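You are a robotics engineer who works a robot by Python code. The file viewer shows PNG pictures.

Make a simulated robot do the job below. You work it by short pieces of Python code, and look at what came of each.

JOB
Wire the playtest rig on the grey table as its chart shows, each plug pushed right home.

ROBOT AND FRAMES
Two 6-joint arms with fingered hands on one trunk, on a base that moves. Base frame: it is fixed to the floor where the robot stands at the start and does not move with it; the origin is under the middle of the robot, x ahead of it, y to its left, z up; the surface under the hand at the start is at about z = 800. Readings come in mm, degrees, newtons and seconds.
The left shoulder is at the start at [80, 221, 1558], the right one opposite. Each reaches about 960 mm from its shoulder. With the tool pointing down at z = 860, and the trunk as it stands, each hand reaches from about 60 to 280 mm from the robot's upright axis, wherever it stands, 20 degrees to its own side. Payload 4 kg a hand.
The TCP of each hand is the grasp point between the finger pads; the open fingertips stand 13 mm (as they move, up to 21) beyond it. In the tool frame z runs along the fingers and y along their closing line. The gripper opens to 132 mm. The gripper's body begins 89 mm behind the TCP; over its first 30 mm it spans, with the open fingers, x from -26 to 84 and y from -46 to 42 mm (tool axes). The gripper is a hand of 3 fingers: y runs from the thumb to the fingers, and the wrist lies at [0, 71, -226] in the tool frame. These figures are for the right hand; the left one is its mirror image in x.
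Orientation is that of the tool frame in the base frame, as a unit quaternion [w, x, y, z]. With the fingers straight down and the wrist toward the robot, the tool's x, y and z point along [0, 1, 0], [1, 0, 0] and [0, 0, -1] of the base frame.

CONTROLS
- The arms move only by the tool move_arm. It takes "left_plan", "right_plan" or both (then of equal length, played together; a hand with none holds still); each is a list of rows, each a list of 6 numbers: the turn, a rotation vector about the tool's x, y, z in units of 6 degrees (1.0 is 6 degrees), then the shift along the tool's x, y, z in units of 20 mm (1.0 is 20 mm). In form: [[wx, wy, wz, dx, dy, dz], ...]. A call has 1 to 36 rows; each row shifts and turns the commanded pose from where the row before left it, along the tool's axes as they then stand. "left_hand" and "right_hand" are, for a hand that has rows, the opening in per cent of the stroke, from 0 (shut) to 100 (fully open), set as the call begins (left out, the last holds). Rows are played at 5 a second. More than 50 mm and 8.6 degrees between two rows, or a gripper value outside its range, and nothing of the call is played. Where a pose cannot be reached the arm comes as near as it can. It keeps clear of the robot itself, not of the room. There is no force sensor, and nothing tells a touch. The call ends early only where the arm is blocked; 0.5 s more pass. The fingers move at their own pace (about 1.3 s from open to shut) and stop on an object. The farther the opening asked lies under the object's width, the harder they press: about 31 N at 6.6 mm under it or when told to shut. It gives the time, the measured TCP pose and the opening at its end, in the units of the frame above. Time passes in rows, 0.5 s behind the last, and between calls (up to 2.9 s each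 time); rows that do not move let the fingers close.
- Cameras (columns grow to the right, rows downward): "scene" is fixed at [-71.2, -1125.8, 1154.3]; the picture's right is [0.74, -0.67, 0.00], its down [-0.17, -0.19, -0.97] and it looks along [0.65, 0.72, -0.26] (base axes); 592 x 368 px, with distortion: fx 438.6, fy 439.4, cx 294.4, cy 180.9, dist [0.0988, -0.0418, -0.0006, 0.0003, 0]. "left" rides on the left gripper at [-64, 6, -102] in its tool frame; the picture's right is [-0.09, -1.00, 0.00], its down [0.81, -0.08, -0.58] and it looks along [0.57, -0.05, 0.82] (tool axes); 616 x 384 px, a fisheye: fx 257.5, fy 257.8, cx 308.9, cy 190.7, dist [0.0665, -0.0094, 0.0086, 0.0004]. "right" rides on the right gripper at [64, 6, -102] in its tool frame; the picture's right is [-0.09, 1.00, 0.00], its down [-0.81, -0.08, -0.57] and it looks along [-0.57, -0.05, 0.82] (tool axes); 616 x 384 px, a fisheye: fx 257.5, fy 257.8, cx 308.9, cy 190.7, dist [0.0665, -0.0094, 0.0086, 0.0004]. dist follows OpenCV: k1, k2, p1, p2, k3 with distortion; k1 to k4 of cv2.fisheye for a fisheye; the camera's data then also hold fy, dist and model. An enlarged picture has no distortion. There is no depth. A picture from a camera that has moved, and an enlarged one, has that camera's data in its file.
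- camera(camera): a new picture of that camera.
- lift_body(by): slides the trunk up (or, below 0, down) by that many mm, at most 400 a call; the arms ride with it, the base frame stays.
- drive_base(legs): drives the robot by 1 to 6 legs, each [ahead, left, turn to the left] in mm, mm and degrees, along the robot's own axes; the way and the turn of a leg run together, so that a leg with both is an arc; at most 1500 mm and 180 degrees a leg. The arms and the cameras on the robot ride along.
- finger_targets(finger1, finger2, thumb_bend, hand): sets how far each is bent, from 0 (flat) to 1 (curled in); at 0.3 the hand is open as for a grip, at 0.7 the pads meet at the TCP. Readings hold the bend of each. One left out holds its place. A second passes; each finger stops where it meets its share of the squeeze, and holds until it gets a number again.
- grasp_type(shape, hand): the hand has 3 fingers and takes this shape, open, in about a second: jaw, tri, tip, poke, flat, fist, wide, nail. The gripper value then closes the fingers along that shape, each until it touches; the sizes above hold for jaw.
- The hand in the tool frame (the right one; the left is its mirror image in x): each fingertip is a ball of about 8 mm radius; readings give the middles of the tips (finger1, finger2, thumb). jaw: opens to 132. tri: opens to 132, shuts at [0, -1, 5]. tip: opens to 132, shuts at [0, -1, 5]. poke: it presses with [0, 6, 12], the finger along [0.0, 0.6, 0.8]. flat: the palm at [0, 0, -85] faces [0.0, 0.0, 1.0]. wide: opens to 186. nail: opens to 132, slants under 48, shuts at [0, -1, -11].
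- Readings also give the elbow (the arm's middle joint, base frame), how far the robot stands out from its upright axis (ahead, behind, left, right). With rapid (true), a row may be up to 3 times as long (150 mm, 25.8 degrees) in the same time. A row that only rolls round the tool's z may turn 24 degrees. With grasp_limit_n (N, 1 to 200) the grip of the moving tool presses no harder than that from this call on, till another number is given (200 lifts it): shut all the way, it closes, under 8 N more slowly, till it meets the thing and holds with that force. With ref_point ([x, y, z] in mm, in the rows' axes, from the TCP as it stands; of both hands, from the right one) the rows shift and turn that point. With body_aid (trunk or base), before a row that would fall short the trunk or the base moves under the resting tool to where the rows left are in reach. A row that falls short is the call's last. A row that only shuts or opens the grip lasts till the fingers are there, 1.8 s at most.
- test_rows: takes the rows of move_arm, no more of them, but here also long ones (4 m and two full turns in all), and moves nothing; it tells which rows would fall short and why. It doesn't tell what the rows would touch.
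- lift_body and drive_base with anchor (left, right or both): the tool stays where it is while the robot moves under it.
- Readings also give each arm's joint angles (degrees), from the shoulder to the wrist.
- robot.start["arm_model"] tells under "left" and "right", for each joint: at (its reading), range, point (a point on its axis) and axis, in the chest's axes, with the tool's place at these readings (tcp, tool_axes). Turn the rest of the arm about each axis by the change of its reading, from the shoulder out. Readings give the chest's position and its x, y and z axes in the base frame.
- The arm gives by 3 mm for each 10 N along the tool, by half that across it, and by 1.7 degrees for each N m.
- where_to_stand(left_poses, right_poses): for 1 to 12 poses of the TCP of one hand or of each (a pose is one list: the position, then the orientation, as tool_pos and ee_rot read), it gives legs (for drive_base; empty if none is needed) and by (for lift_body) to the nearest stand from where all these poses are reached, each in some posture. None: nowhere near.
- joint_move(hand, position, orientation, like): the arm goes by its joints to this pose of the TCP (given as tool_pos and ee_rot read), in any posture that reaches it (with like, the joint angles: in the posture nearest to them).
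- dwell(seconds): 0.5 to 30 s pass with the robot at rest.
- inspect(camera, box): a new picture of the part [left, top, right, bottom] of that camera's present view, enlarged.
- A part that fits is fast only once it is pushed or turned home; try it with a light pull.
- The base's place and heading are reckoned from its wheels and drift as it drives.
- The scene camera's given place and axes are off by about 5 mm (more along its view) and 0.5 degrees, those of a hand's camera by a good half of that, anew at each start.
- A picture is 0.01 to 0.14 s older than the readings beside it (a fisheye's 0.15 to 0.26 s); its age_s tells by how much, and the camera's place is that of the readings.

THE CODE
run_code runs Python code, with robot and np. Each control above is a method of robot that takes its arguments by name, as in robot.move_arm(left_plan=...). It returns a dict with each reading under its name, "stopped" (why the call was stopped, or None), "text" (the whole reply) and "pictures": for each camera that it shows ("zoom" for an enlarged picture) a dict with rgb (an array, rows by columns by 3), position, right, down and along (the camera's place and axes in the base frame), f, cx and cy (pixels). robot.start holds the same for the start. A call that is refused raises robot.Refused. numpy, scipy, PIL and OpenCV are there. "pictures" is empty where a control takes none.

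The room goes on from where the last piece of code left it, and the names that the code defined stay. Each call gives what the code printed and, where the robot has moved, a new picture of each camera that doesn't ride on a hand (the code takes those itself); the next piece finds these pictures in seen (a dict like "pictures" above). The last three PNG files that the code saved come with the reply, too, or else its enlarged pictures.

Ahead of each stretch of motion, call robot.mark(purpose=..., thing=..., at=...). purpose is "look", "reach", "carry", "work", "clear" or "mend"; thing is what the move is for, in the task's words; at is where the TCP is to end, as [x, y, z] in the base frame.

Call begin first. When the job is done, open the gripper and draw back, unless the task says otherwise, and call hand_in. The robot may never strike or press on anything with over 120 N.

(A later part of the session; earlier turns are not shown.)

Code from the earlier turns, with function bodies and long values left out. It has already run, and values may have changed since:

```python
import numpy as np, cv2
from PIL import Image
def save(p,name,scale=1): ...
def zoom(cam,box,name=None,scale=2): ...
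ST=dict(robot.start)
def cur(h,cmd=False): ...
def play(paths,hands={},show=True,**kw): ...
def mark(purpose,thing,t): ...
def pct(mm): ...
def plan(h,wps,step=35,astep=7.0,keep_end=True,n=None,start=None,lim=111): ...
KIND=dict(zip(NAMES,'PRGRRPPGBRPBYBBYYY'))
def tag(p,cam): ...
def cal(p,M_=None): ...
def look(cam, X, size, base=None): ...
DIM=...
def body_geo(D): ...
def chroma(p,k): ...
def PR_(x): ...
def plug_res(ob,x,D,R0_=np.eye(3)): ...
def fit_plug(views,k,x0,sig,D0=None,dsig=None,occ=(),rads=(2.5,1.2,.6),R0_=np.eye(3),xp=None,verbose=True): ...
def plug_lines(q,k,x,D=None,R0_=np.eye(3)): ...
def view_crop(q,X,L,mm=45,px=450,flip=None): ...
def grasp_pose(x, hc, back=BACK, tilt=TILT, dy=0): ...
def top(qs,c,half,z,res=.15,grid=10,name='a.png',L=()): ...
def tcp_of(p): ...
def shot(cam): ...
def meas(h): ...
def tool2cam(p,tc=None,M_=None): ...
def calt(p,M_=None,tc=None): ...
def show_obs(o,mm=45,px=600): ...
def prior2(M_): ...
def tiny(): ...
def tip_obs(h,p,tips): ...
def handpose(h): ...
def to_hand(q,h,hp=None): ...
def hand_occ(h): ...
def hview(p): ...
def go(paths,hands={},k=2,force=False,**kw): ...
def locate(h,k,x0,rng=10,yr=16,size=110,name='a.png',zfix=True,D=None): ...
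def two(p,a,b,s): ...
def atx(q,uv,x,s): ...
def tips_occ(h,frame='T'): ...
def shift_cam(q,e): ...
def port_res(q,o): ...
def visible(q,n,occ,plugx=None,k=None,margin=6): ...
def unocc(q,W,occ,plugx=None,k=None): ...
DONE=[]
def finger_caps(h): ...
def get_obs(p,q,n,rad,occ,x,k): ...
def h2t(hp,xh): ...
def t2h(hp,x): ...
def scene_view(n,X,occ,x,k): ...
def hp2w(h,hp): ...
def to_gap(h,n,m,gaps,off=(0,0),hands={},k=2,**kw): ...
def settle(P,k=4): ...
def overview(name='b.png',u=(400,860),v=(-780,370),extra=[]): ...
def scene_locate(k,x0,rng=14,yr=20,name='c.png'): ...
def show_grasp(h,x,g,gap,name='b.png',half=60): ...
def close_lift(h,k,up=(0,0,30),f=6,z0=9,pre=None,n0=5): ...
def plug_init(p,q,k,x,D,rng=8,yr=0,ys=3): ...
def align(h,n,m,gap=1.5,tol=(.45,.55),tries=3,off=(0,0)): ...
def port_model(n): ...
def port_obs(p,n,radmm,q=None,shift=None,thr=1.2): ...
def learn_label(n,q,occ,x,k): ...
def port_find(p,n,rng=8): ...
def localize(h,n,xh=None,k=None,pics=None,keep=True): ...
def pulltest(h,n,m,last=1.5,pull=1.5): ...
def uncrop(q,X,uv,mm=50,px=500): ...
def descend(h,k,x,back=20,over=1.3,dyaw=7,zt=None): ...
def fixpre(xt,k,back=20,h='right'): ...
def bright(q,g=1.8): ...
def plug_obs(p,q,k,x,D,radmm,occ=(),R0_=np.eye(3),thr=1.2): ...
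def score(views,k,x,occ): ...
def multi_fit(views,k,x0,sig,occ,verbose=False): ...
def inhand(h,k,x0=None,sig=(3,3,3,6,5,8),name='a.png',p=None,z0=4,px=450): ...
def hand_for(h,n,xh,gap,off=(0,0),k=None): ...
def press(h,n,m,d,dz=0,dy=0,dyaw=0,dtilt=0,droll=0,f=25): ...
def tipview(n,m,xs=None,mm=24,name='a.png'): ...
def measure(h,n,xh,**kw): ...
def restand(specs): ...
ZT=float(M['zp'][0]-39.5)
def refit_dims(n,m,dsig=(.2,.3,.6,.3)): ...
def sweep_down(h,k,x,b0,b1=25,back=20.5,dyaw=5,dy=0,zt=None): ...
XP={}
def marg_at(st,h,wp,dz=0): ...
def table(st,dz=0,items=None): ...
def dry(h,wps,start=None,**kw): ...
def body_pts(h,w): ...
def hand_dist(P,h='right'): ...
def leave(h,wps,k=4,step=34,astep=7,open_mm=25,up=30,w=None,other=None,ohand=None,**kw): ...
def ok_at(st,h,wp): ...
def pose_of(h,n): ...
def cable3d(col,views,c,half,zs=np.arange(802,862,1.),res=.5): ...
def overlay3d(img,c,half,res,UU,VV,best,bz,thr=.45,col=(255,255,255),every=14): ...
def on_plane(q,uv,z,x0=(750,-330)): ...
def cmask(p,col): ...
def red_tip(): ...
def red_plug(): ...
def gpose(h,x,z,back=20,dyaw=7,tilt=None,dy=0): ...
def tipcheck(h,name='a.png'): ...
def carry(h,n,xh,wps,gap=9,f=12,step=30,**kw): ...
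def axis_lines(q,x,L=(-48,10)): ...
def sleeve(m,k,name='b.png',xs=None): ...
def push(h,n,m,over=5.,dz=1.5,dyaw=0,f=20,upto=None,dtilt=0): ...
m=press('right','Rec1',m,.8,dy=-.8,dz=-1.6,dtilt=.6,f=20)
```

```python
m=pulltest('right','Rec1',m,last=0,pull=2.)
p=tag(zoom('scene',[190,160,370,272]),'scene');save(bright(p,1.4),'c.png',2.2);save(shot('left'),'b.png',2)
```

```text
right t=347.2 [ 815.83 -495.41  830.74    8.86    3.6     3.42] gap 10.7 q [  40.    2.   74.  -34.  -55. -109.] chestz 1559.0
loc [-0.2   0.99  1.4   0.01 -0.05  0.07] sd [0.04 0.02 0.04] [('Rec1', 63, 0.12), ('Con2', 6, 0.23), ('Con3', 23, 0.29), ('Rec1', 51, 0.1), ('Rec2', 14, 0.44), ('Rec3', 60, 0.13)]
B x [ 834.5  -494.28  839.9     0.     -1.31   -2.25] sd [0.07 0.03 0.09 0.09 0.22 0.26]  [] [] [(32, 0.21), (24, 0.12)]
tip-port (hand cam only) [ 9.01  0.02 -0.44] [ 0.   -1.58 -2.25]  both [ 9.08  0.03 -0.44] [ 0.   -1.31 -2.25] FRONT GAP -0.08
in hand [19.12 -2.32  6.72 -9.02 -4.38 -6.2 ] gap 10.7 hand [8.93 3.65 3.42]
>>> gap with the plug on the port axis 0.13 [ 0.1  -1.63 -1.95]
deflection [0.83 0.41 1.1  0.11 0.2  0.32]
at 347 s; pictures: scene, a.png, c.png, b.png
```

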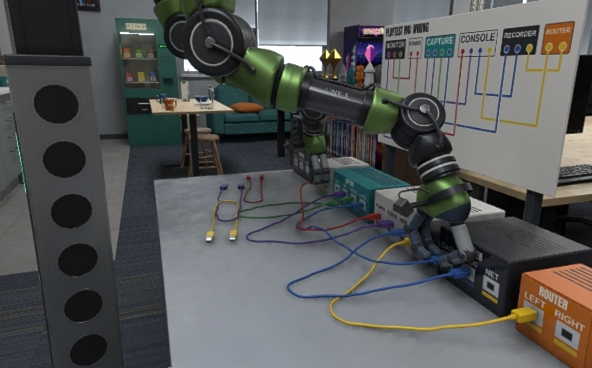

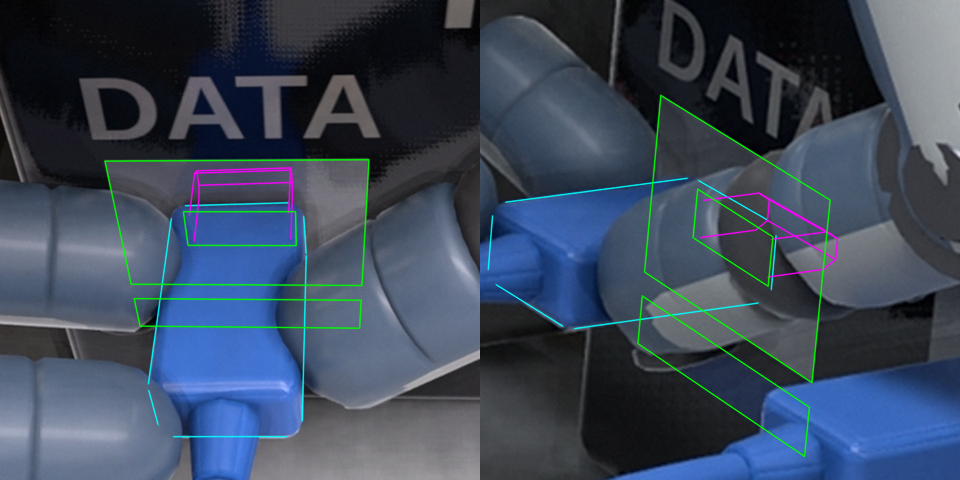

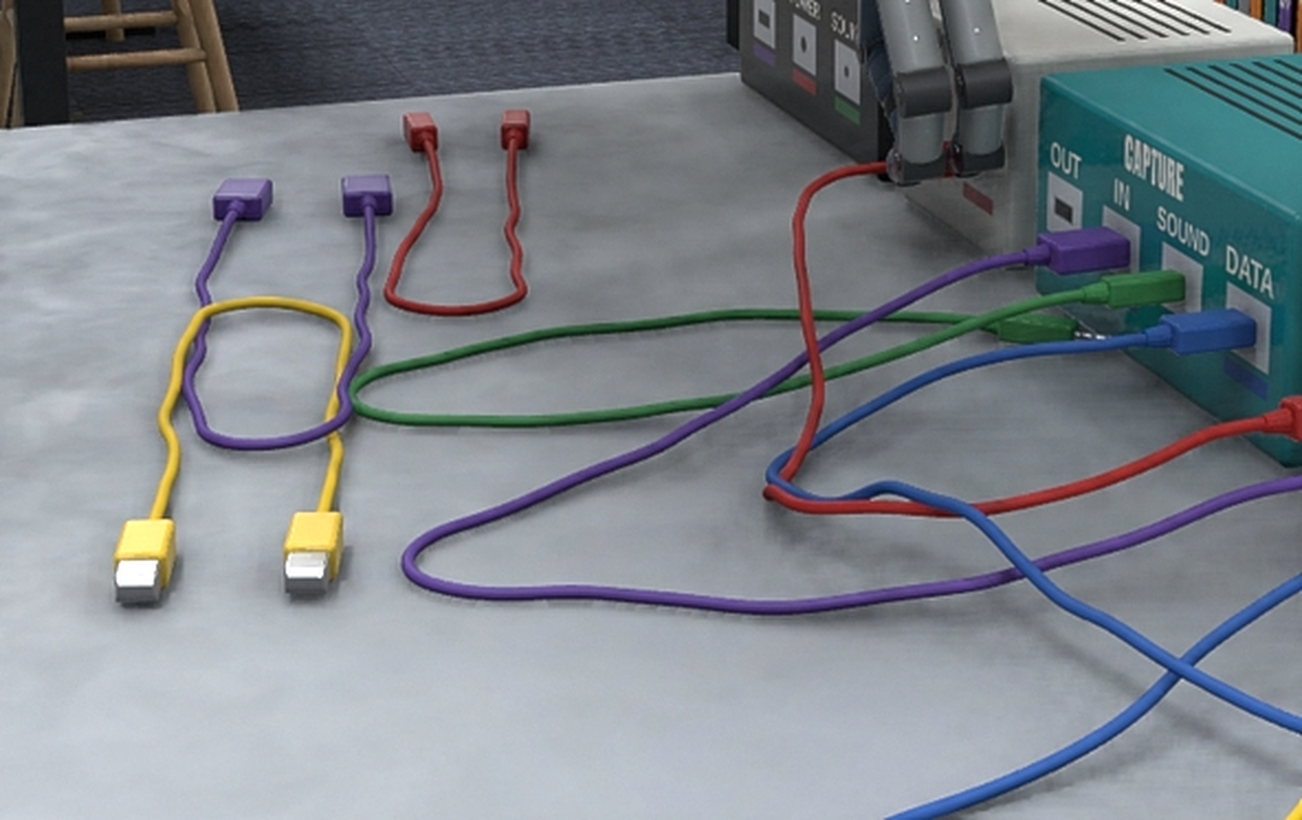

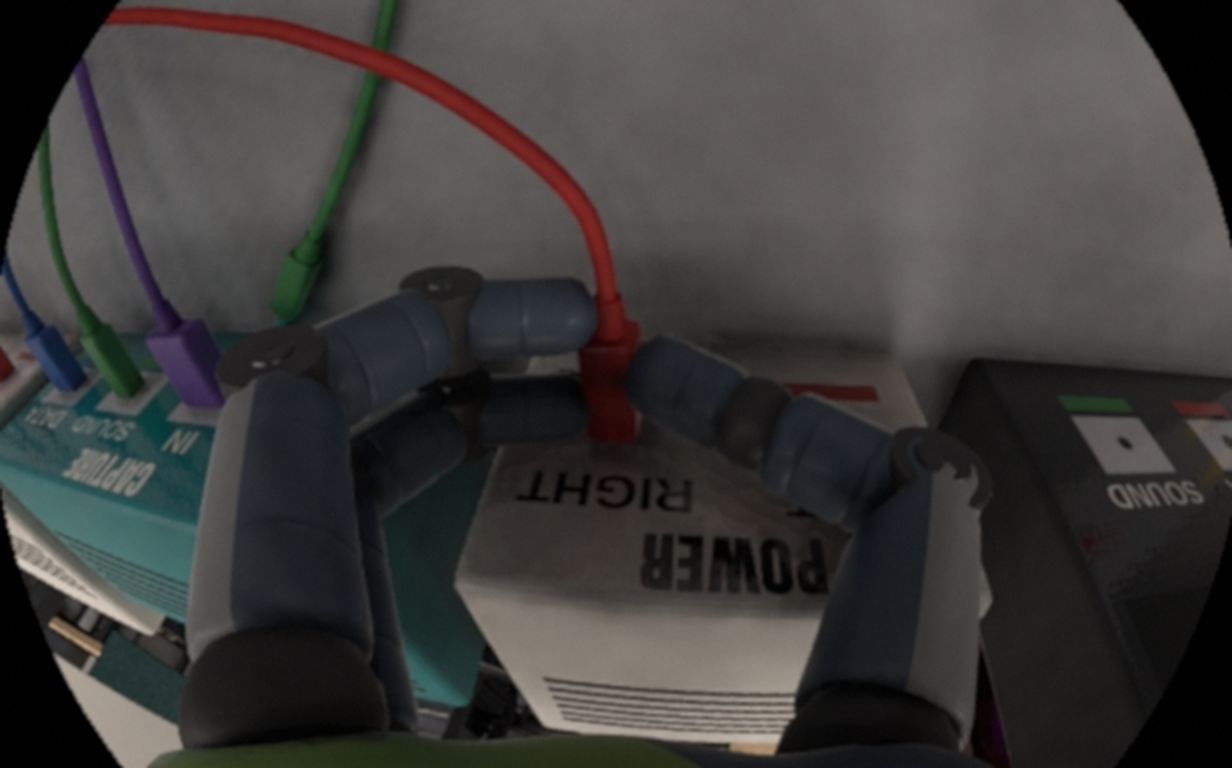

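```python
DONE.append('Rec1');ANG=np.zeros(3)
h0=np.array([658,-52,826,-60,0,-2.3])
mark('clear','red plug in Power',cur('left')+[-16,0,40,0,0,0]);mark('reach','green cord',h0)
leave('left',[[735,10,882,-25,2,-3],[672,-42,858,-52,0,-2.3],h0],open_mm=4,w=11.7)
c=(700,-20);pw=look('left',np.array([700,-30,805.]),380);psn=look('scene',np.array([700,-20,810.]),160)
img=top([cal(shot('left')),cal(pw)],c,140,ZT+2,res=.35,grid=20,name=None)
o=cable3d('R',[cal(shot('left')),cal(psn)],c,140,res=.8);img,pts=overlay3d(img,c,140,.35,*o,thr=.3);Image.fromarray(img).save('a.png');print(ST['left_fingertips'])
save(bright(psn,1.4),'b.png',2)
```

```text
left 11 rows; margins [38, 34, 29, 28, 29, 30, 31, 34, 37, 40, 45, 47]
left t=352.6 [660.78 -51.56 823.96 -59.78   0.02  -2.37] gap 4.2 q [-57.  -2.  77. -39. -68. -93.] chestz 1558.5
[[-11.7, 10.1, -10.9], [11.5, 10.2, -10.9], [0.6, -10.8, -11.9]]
at 353 s; pictures: scene, a.png, b.png
```

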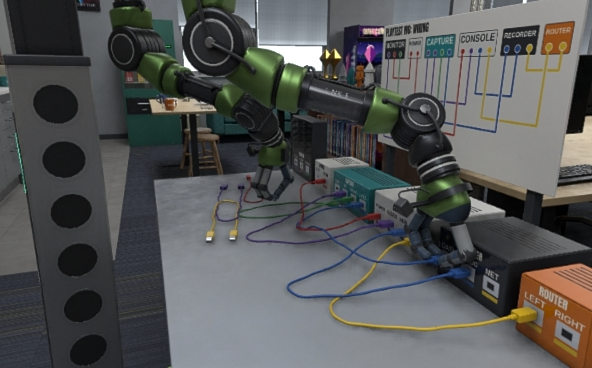

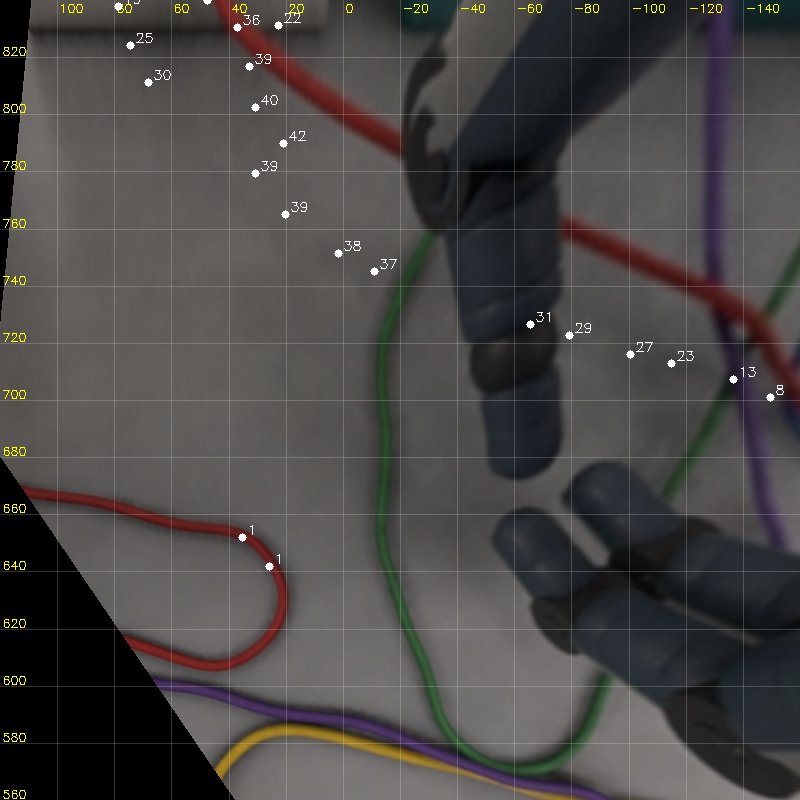

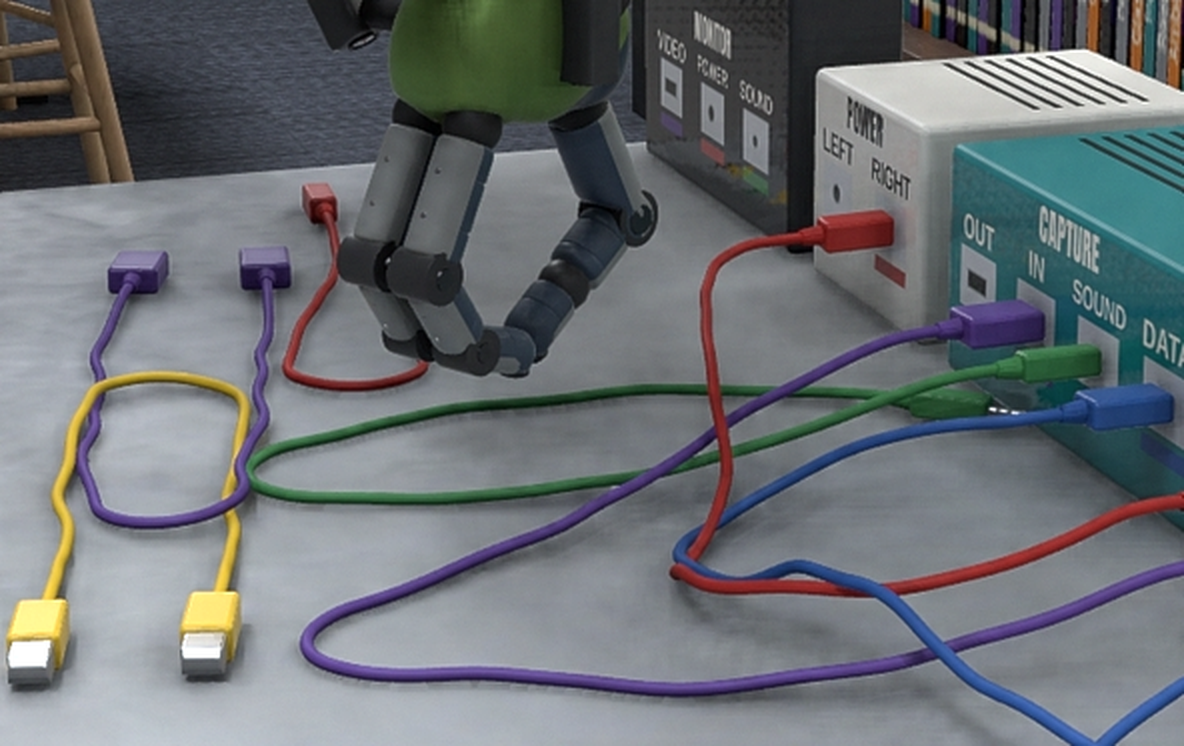

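```python
zt=798.3;o_=[-60,0,-2.3]
P=np.vstack([plan('left',[[661,-52,810,*o_],[663,-48,zt+.5,*o_]],step=12,start=cur('left',True)),
             plan('left',[[680,-15,zt,*o_],[697,35,zt,*o_],[702,95,zt,*o_],[697,138,zt,*o_]],step=16,start=np.array([663,-48,zt+.5,*o_]))[1:]])
mark('work','green cord',P[-1]);go({'left':P},k=3)
def topview(h,c,half=140,name='a.png',L=()):
    pw=look(h,np.array([c[0],c[1],805.]),380);top([cal(shot(h)),cal(pw)],c,half,ZT+2,res=half/400,grid=20,name=name,L=L)
topview('left',(710,60));psn=look('scene',np.array([710,40,810.]),160);save(bright(psn,1.4),'b.png',2)
```

```text
left 4 rows; margins [47, 48, 50, 51, 51]
left 14 rows; margins [51, 53, 54, 56, 57, 58, 59, 60, 61, 61, 59, 56, 53, 51, 50]
left t=356.9 [697.88 139.28 799.03 -59.62  -0.19  -2.47] gap 3.8 q [ -23.   -8.   78.  -34.  -44. -121.] chestz 1558.6
at 357 s; pictures: scene, a.png, b.png
```

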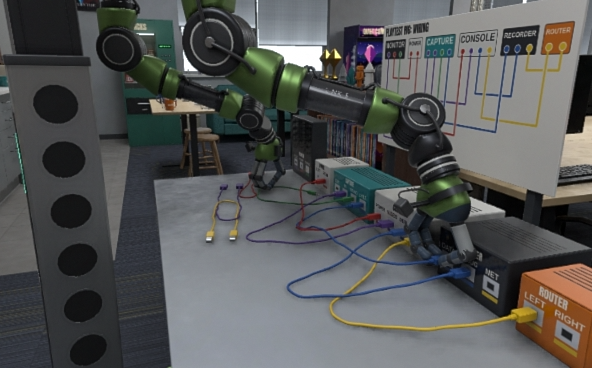

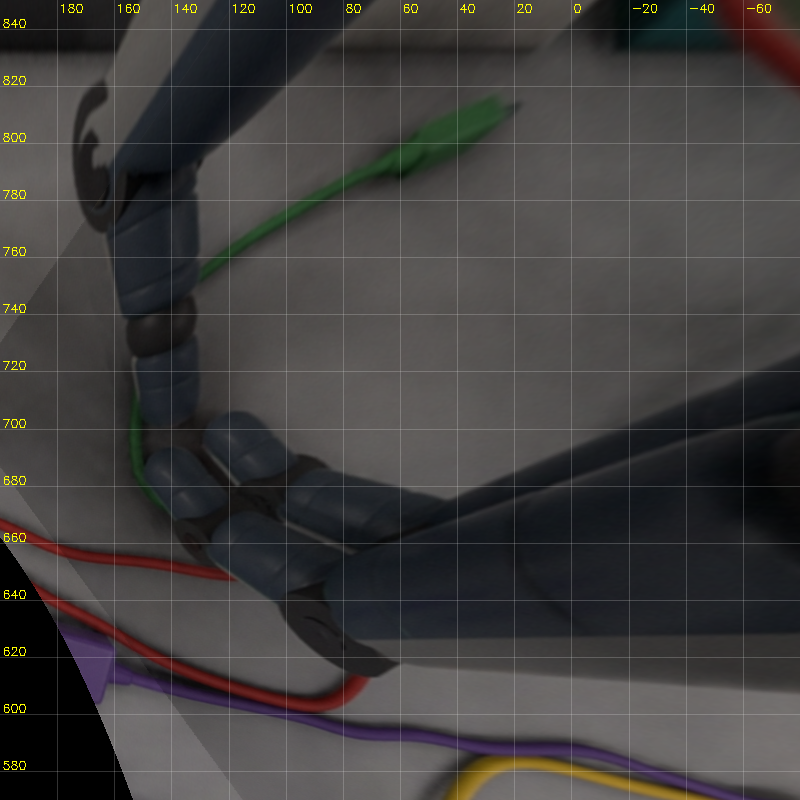

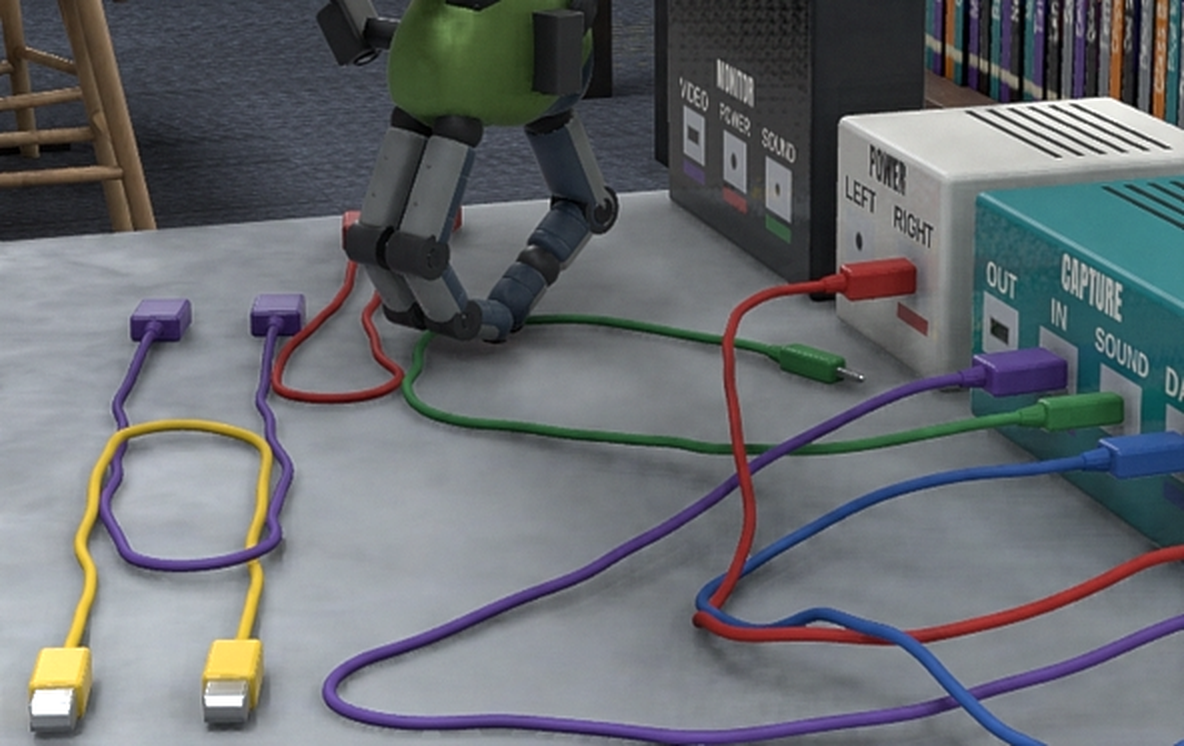

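```python
p=look('scene',np.array([690,280,806.]),50);save(bright(p,1.5),'a.png',2);ps=overview(v=(-300,400))
```

```text
at 357 s; pictures: a.png, b.png
```

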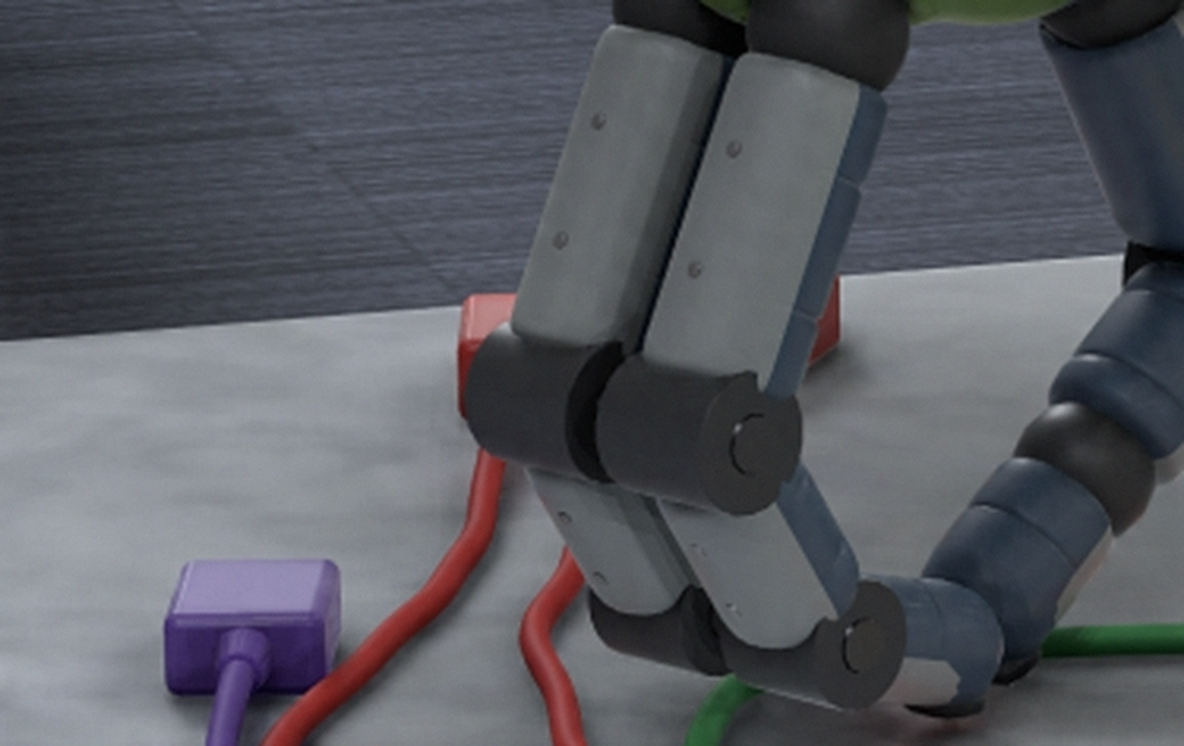

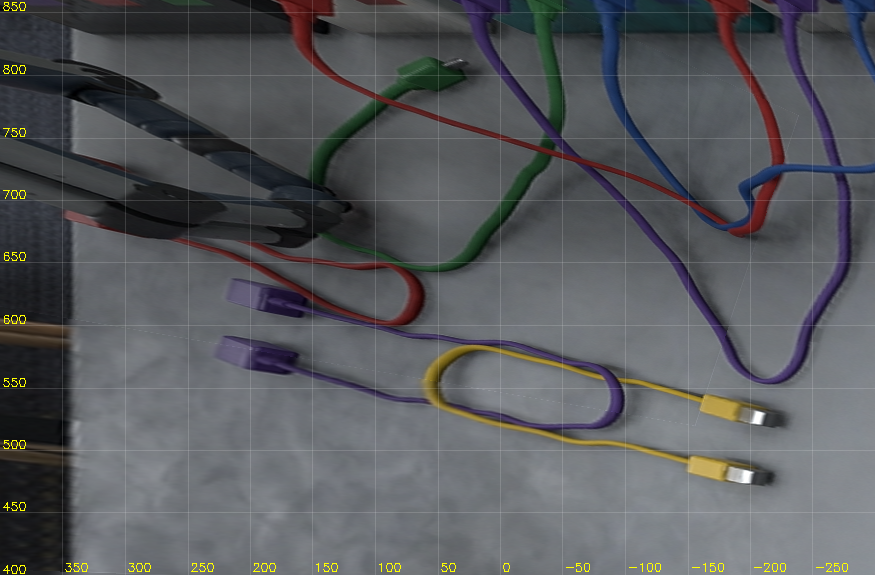

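```python
P=plan('left',[[708,168,zt,*o_],[711,194,zt,*o_],[694,204,zt,*o_],[674,200,zt,*o_]],step=12,start=cur('left',True))
mark('work','green cord',P[-1]);go({'left':P},k=3)
topview('left',(710,120));psn=look('scene',np.array([710,140,810.]),130);save(bright(psn,1.4),'b.png',2)
```

```text
left 10 rows; margins [50, 48, 46, 43, 40, 38, 35, 34, 33, 34, 34]
left t=359.6 [675.06 202.13 797.1  -59.7   -0.03  -2.42] gap 4.7 q [ -10.  -12.   81.  -26.  -38. -137.] chestz 1558.6
at 360 s; pictures: scene, a.png, b.png
```

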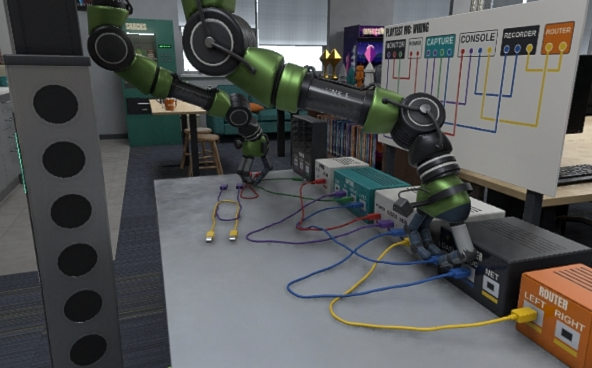

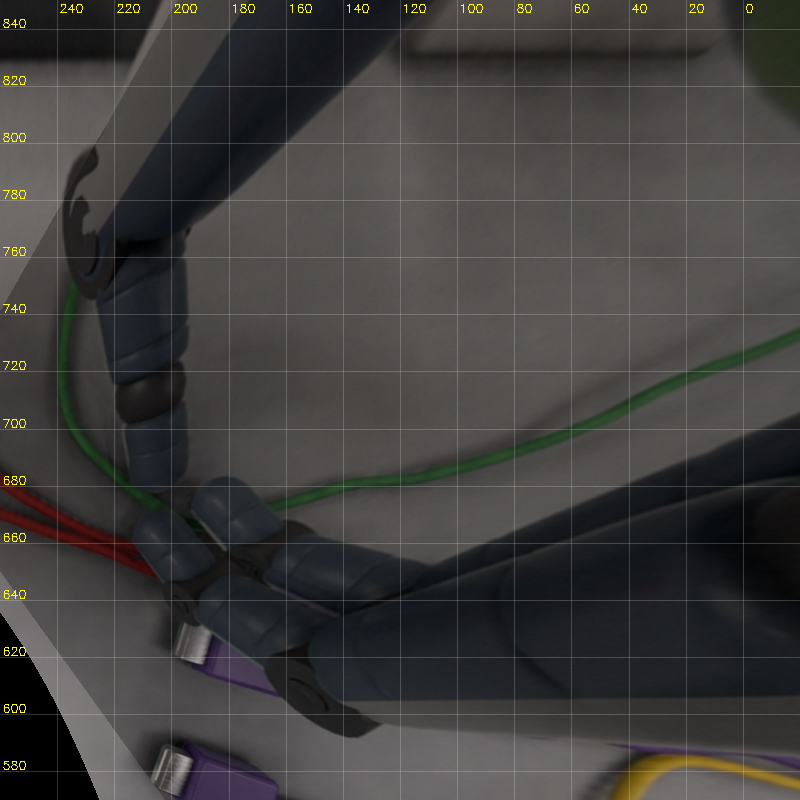

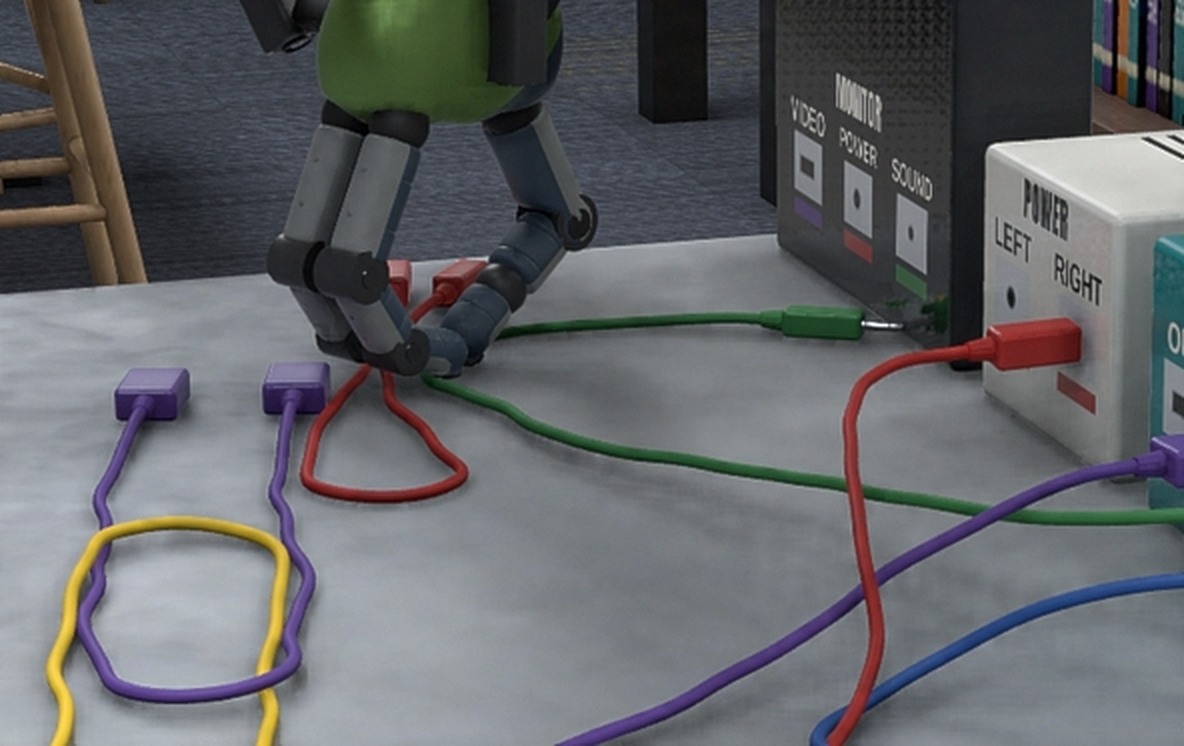

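```python
XP['Gb']=scene_locate('G',(815,195,-25),rng=25,yr=25,name='a.png');print(DIM['G'])
p=look('scene',np.array([700,290,806.]),50);save(bright(p,1.5),'b.png',2);save(bright(shot('left'),1.6),'c.png',2)
```

```text
G x [820.35 195.4  805.47 -34.69   0.59  -1.47] sd [0.5  1.17 0.29 2.7  0.63 0.87]  [] [] [(35, 0.33)]
[27.7  9.8  9.8  1.7 14.   3.5  3.5]
at 360 s; pictures: a.png, b.png, c.png
```

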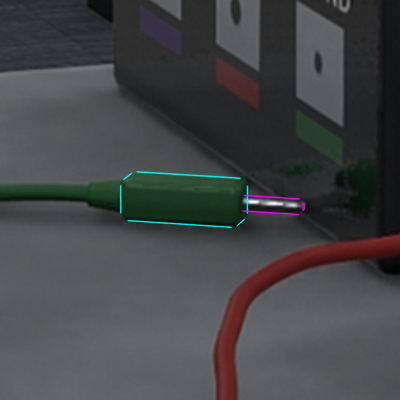

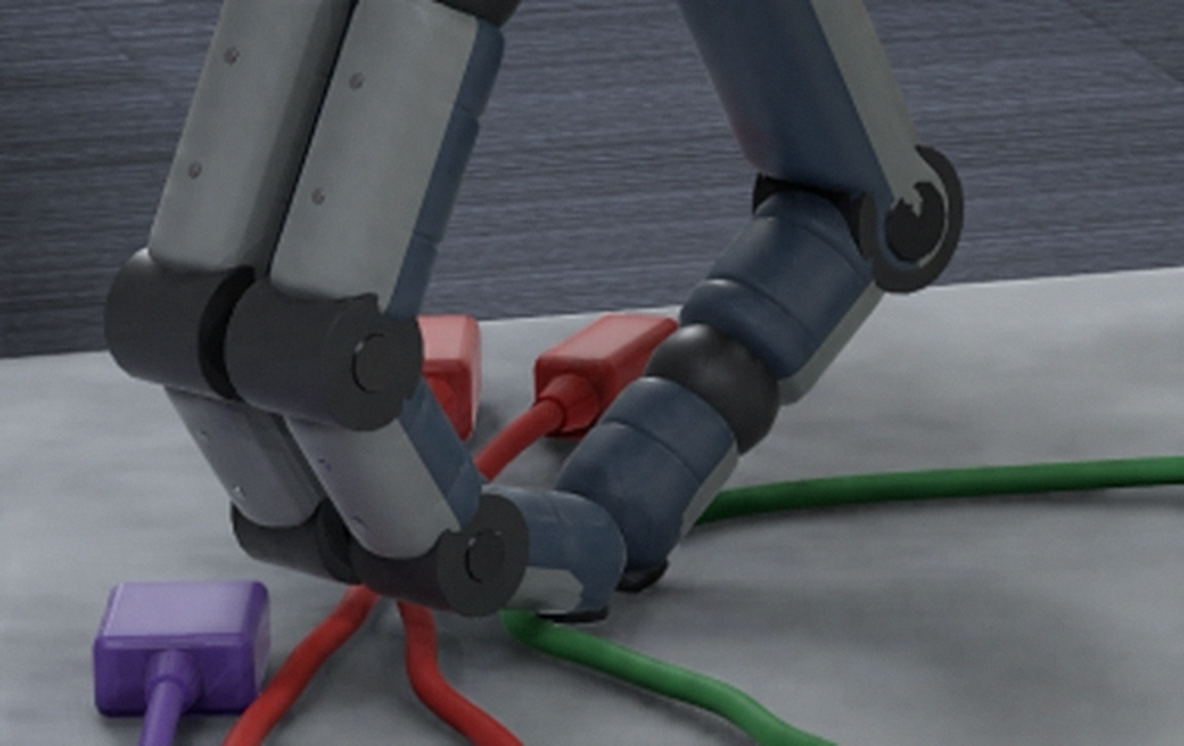

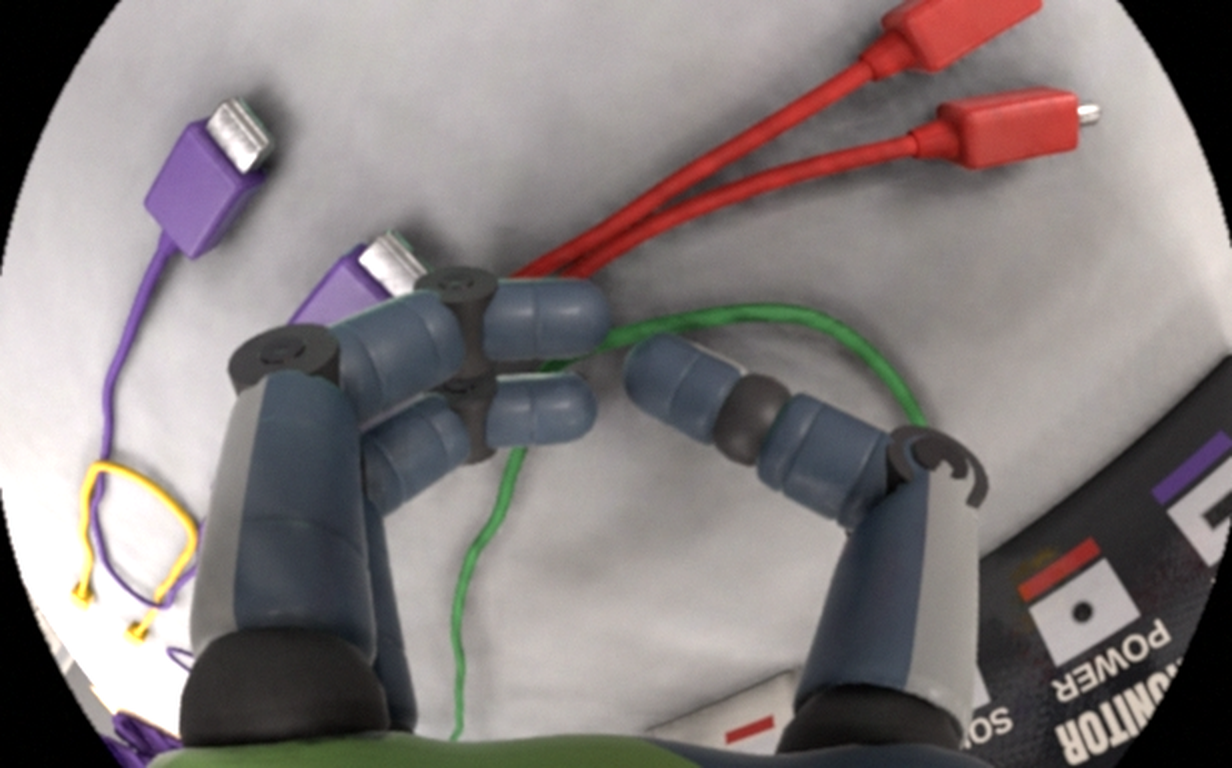

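```python
c0=cur('left',True);P=np.linspace(c0,c0+[-16,-2,0,0,0,0],4);mark('work','green cord',P[-1]);go({'left':P},k=3)
XP['Gb']=scene_locate('G',(812,205,-25),rng=25,yr=25,name='a.png')
psn=look('scene',np.array([720,200,810.]),110);save(bright(psn,1.4),'b.png',2);save(bright(shot('left'),1.6),'c.png',2)
```

```text
left t=361.0 [658.25 199.99 798.23 -59.69  -0.09  -2.57] gap 3.3 q [ -10.  -14.   84.  -27.  -38. -136.] chestz 1558.6
G x [810.68 216.95 805.51 -12.82  -0.15  -0.71] sd [0.42 1.23 0.29 2.46 0.69 0.95]  [] [] [(29, 0.15)]
at 361 s; pictures: scene, a.png, b.png, c.png
```

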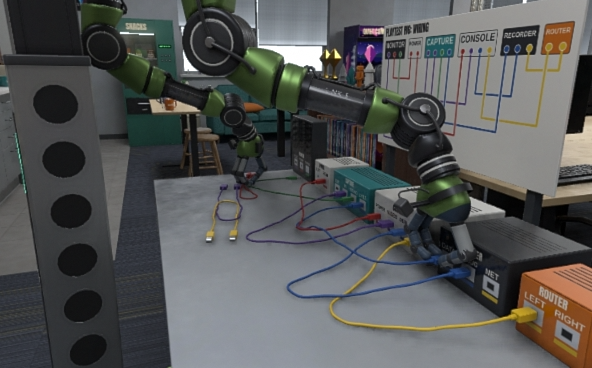

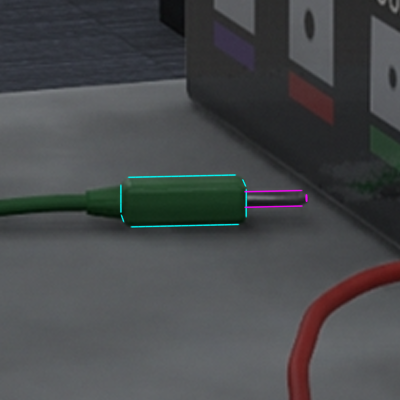

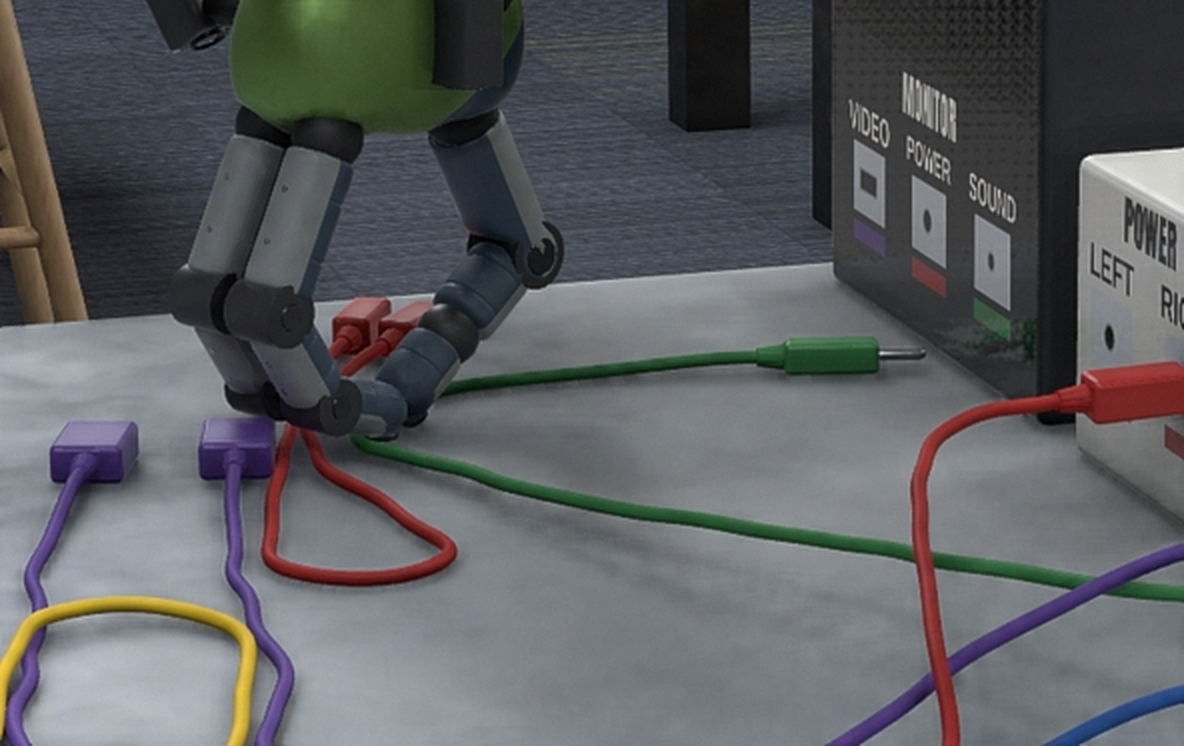

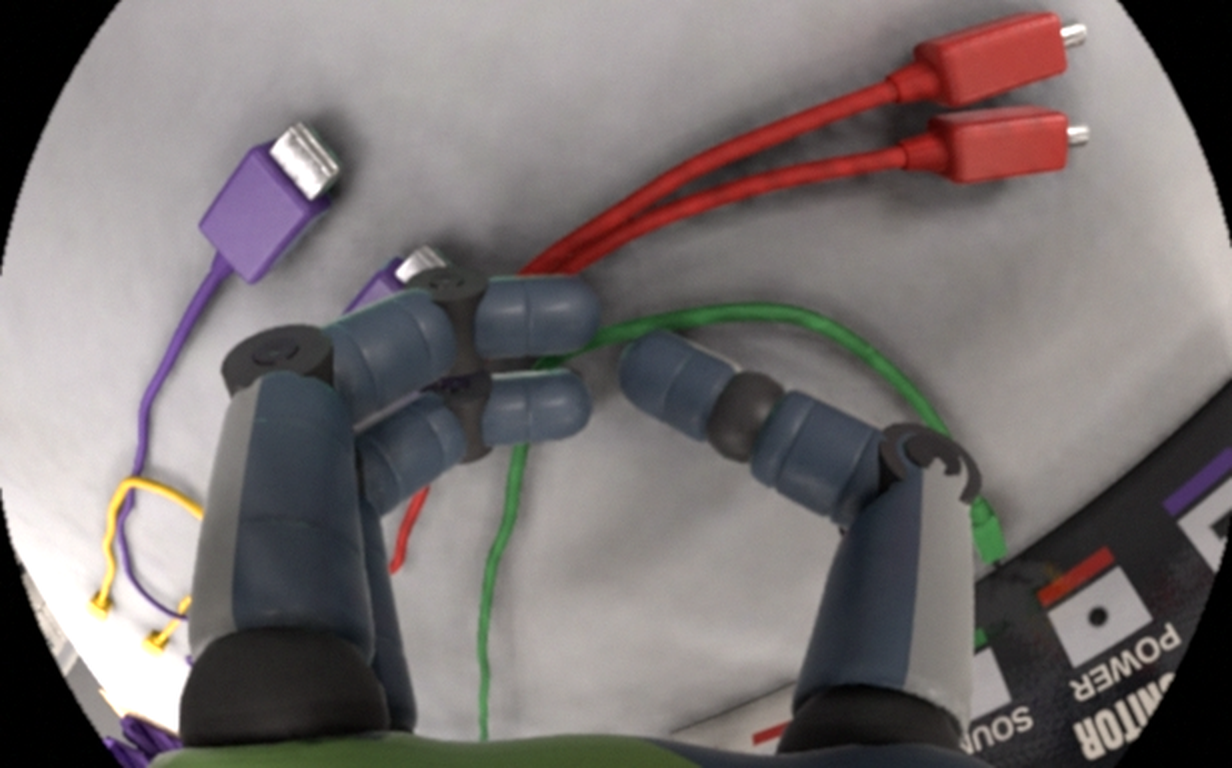

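```python
GROLL=2.3;GTILT=7
g=gpose('left',XP['Gb'],826,19,3)
c0=cur('left',True);play({'left':np.array([c0,c0+[1,0,1,0,0,0],c0+[2,0,4,0,0,0]])},{'left':pct(10)},show=False)
P=plan('left',[c0+[4,2,24,0,0,0],[730,215,842,-35,5,-2.3],g],step=24,start=cur('left',True))
mark('reach','green plug',g);go({'left':P},{'left':pct(20)},k=4)
XP['Gb']=scene_locate('G',XP['Gb'][[0,1,3]],rng=20,yr=20,name=None)
x,im=locate('left','G',XP['Gb'],8,12);show_grasp('left',x,gpose('left',x,800,19,3),20)
p=tag(zoom('scene',[240,70,380,200]),'scene');save(bright(p,1.6),'c.png',2.2)
```

```text
left 9 rows; margins [34, 33, 34, 42, 49, 57, 59, 57, 55, 53]
left t=364.7 [793.65 223.78 826.75 -15.59   7.12  -2.26] gap 19.5 q [-11.   6.  68. -40. -60. -89.] chestz 1558.9
G x [818.58 235.39 805.5   10.42  -0.47  -1.14] sd [0.43 1.16 0.29 2.51 0.57 0.82]  [] [] [(44, 0.18)]
G x [821.08 236.4  805.64   9.07  -0.25  -0.86] sd [0.37 0.11 0.77 0.21 0.89 0.69]  [] [] [(45, 0.07)]
at 365 s; pictures: scene, a.png, b.png, c.png
```

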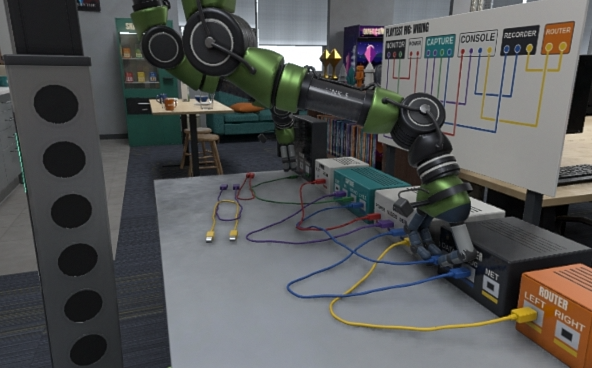

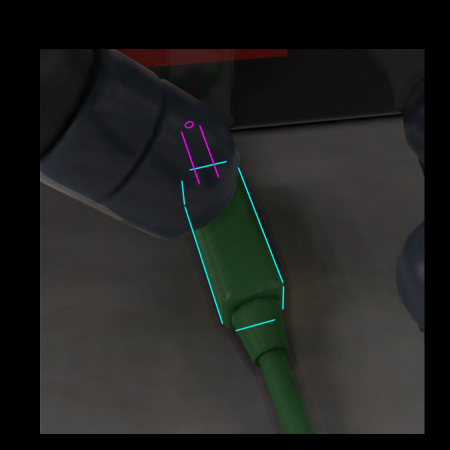

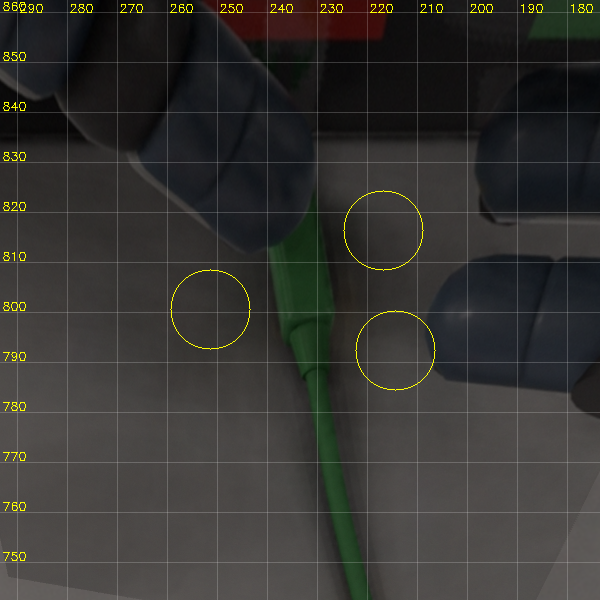

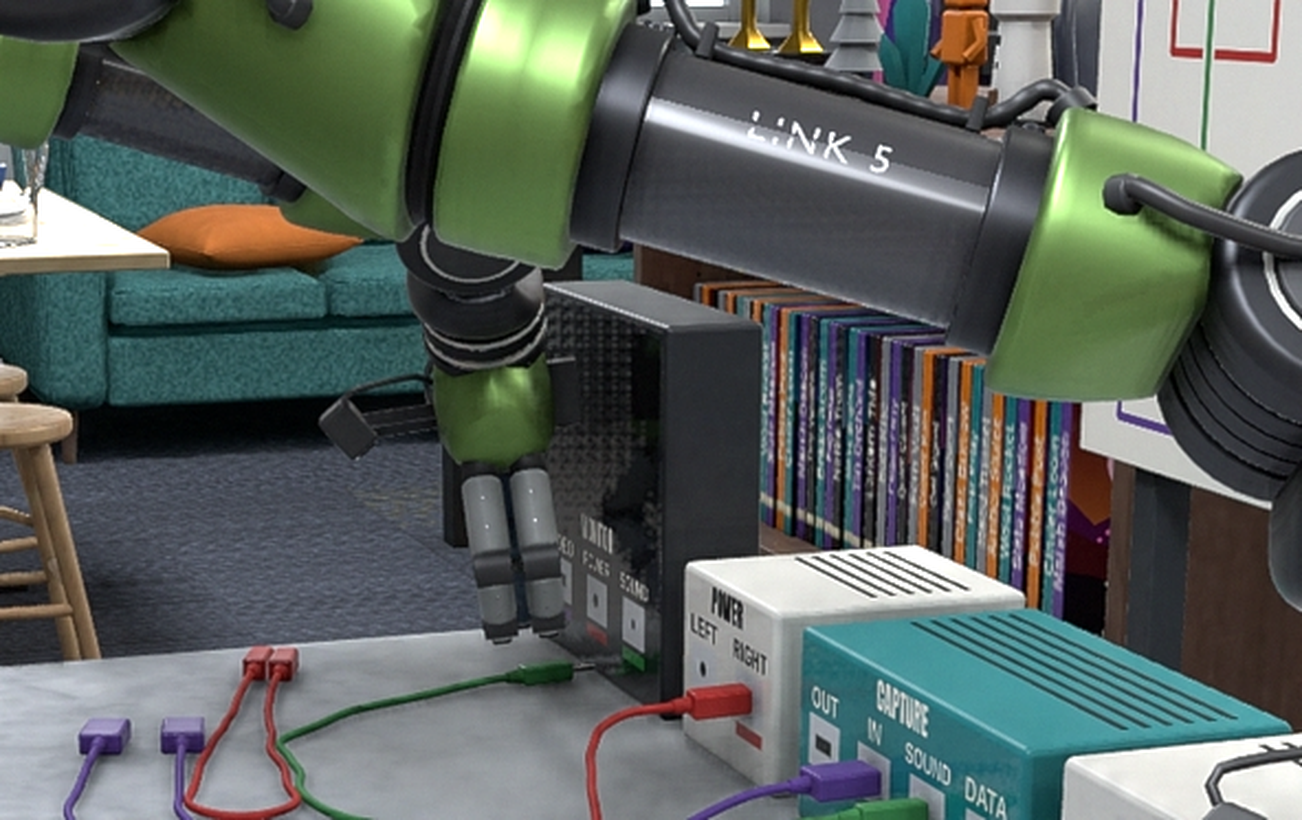

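```python
GROLL=2.3;GTILT=7
g=gpose('left',x,797,19,3);zc=800.4-2.65-.9
P=np.vstack([plan('left',[g+[0,0,20,0,0,0],g+[0,0,4,0,0,0]],step=12,start=cur('left',True)),np.r_[g[:2],zc,g[3:]]]);mark('reach','green plug',P[-1]);go({'left':P},k=3)
P_,Hm=handpose('left');x0=t2h((P_,Hm),x);print(x0)
xt=inhand('left','G',x0,z0=5.,name='c.png')[0];print(xt,'table at thumb',xt[2]-xt[0]*np.tan(np.radians(xt[4]))-4.9,ST['left_fingertips'])
p=look('scene',x[:3]+[-15,0,10],50);save(bright(p,1.9),'b.png',2)
```

```text
left 6 rows; margins [53, 52, 49, 45, 41, 38, 37]
left t=366.8 [802.99 235.91 798.06   6.2    6.97  -2.1 ] gap 20.0 q [-12.  14.  50. -42. -68. -66.] chestz 1558.3
[18.82 -1.74  5.27  2.89 -7.11  1.59]
[57] [18.14 -2.02  4.2   2.89 -7.31  2.54]
[18.14 -2.02  4.2   2.89 -7.31  2.54] table at thumb 1.6239194442880995 [[-11.9, 18.3, -10.0], [11.8, 17.9, -11.2], [0.5, -18.8, -13.0]]
at 367 s; pictures: scene, c.png, b.png
```

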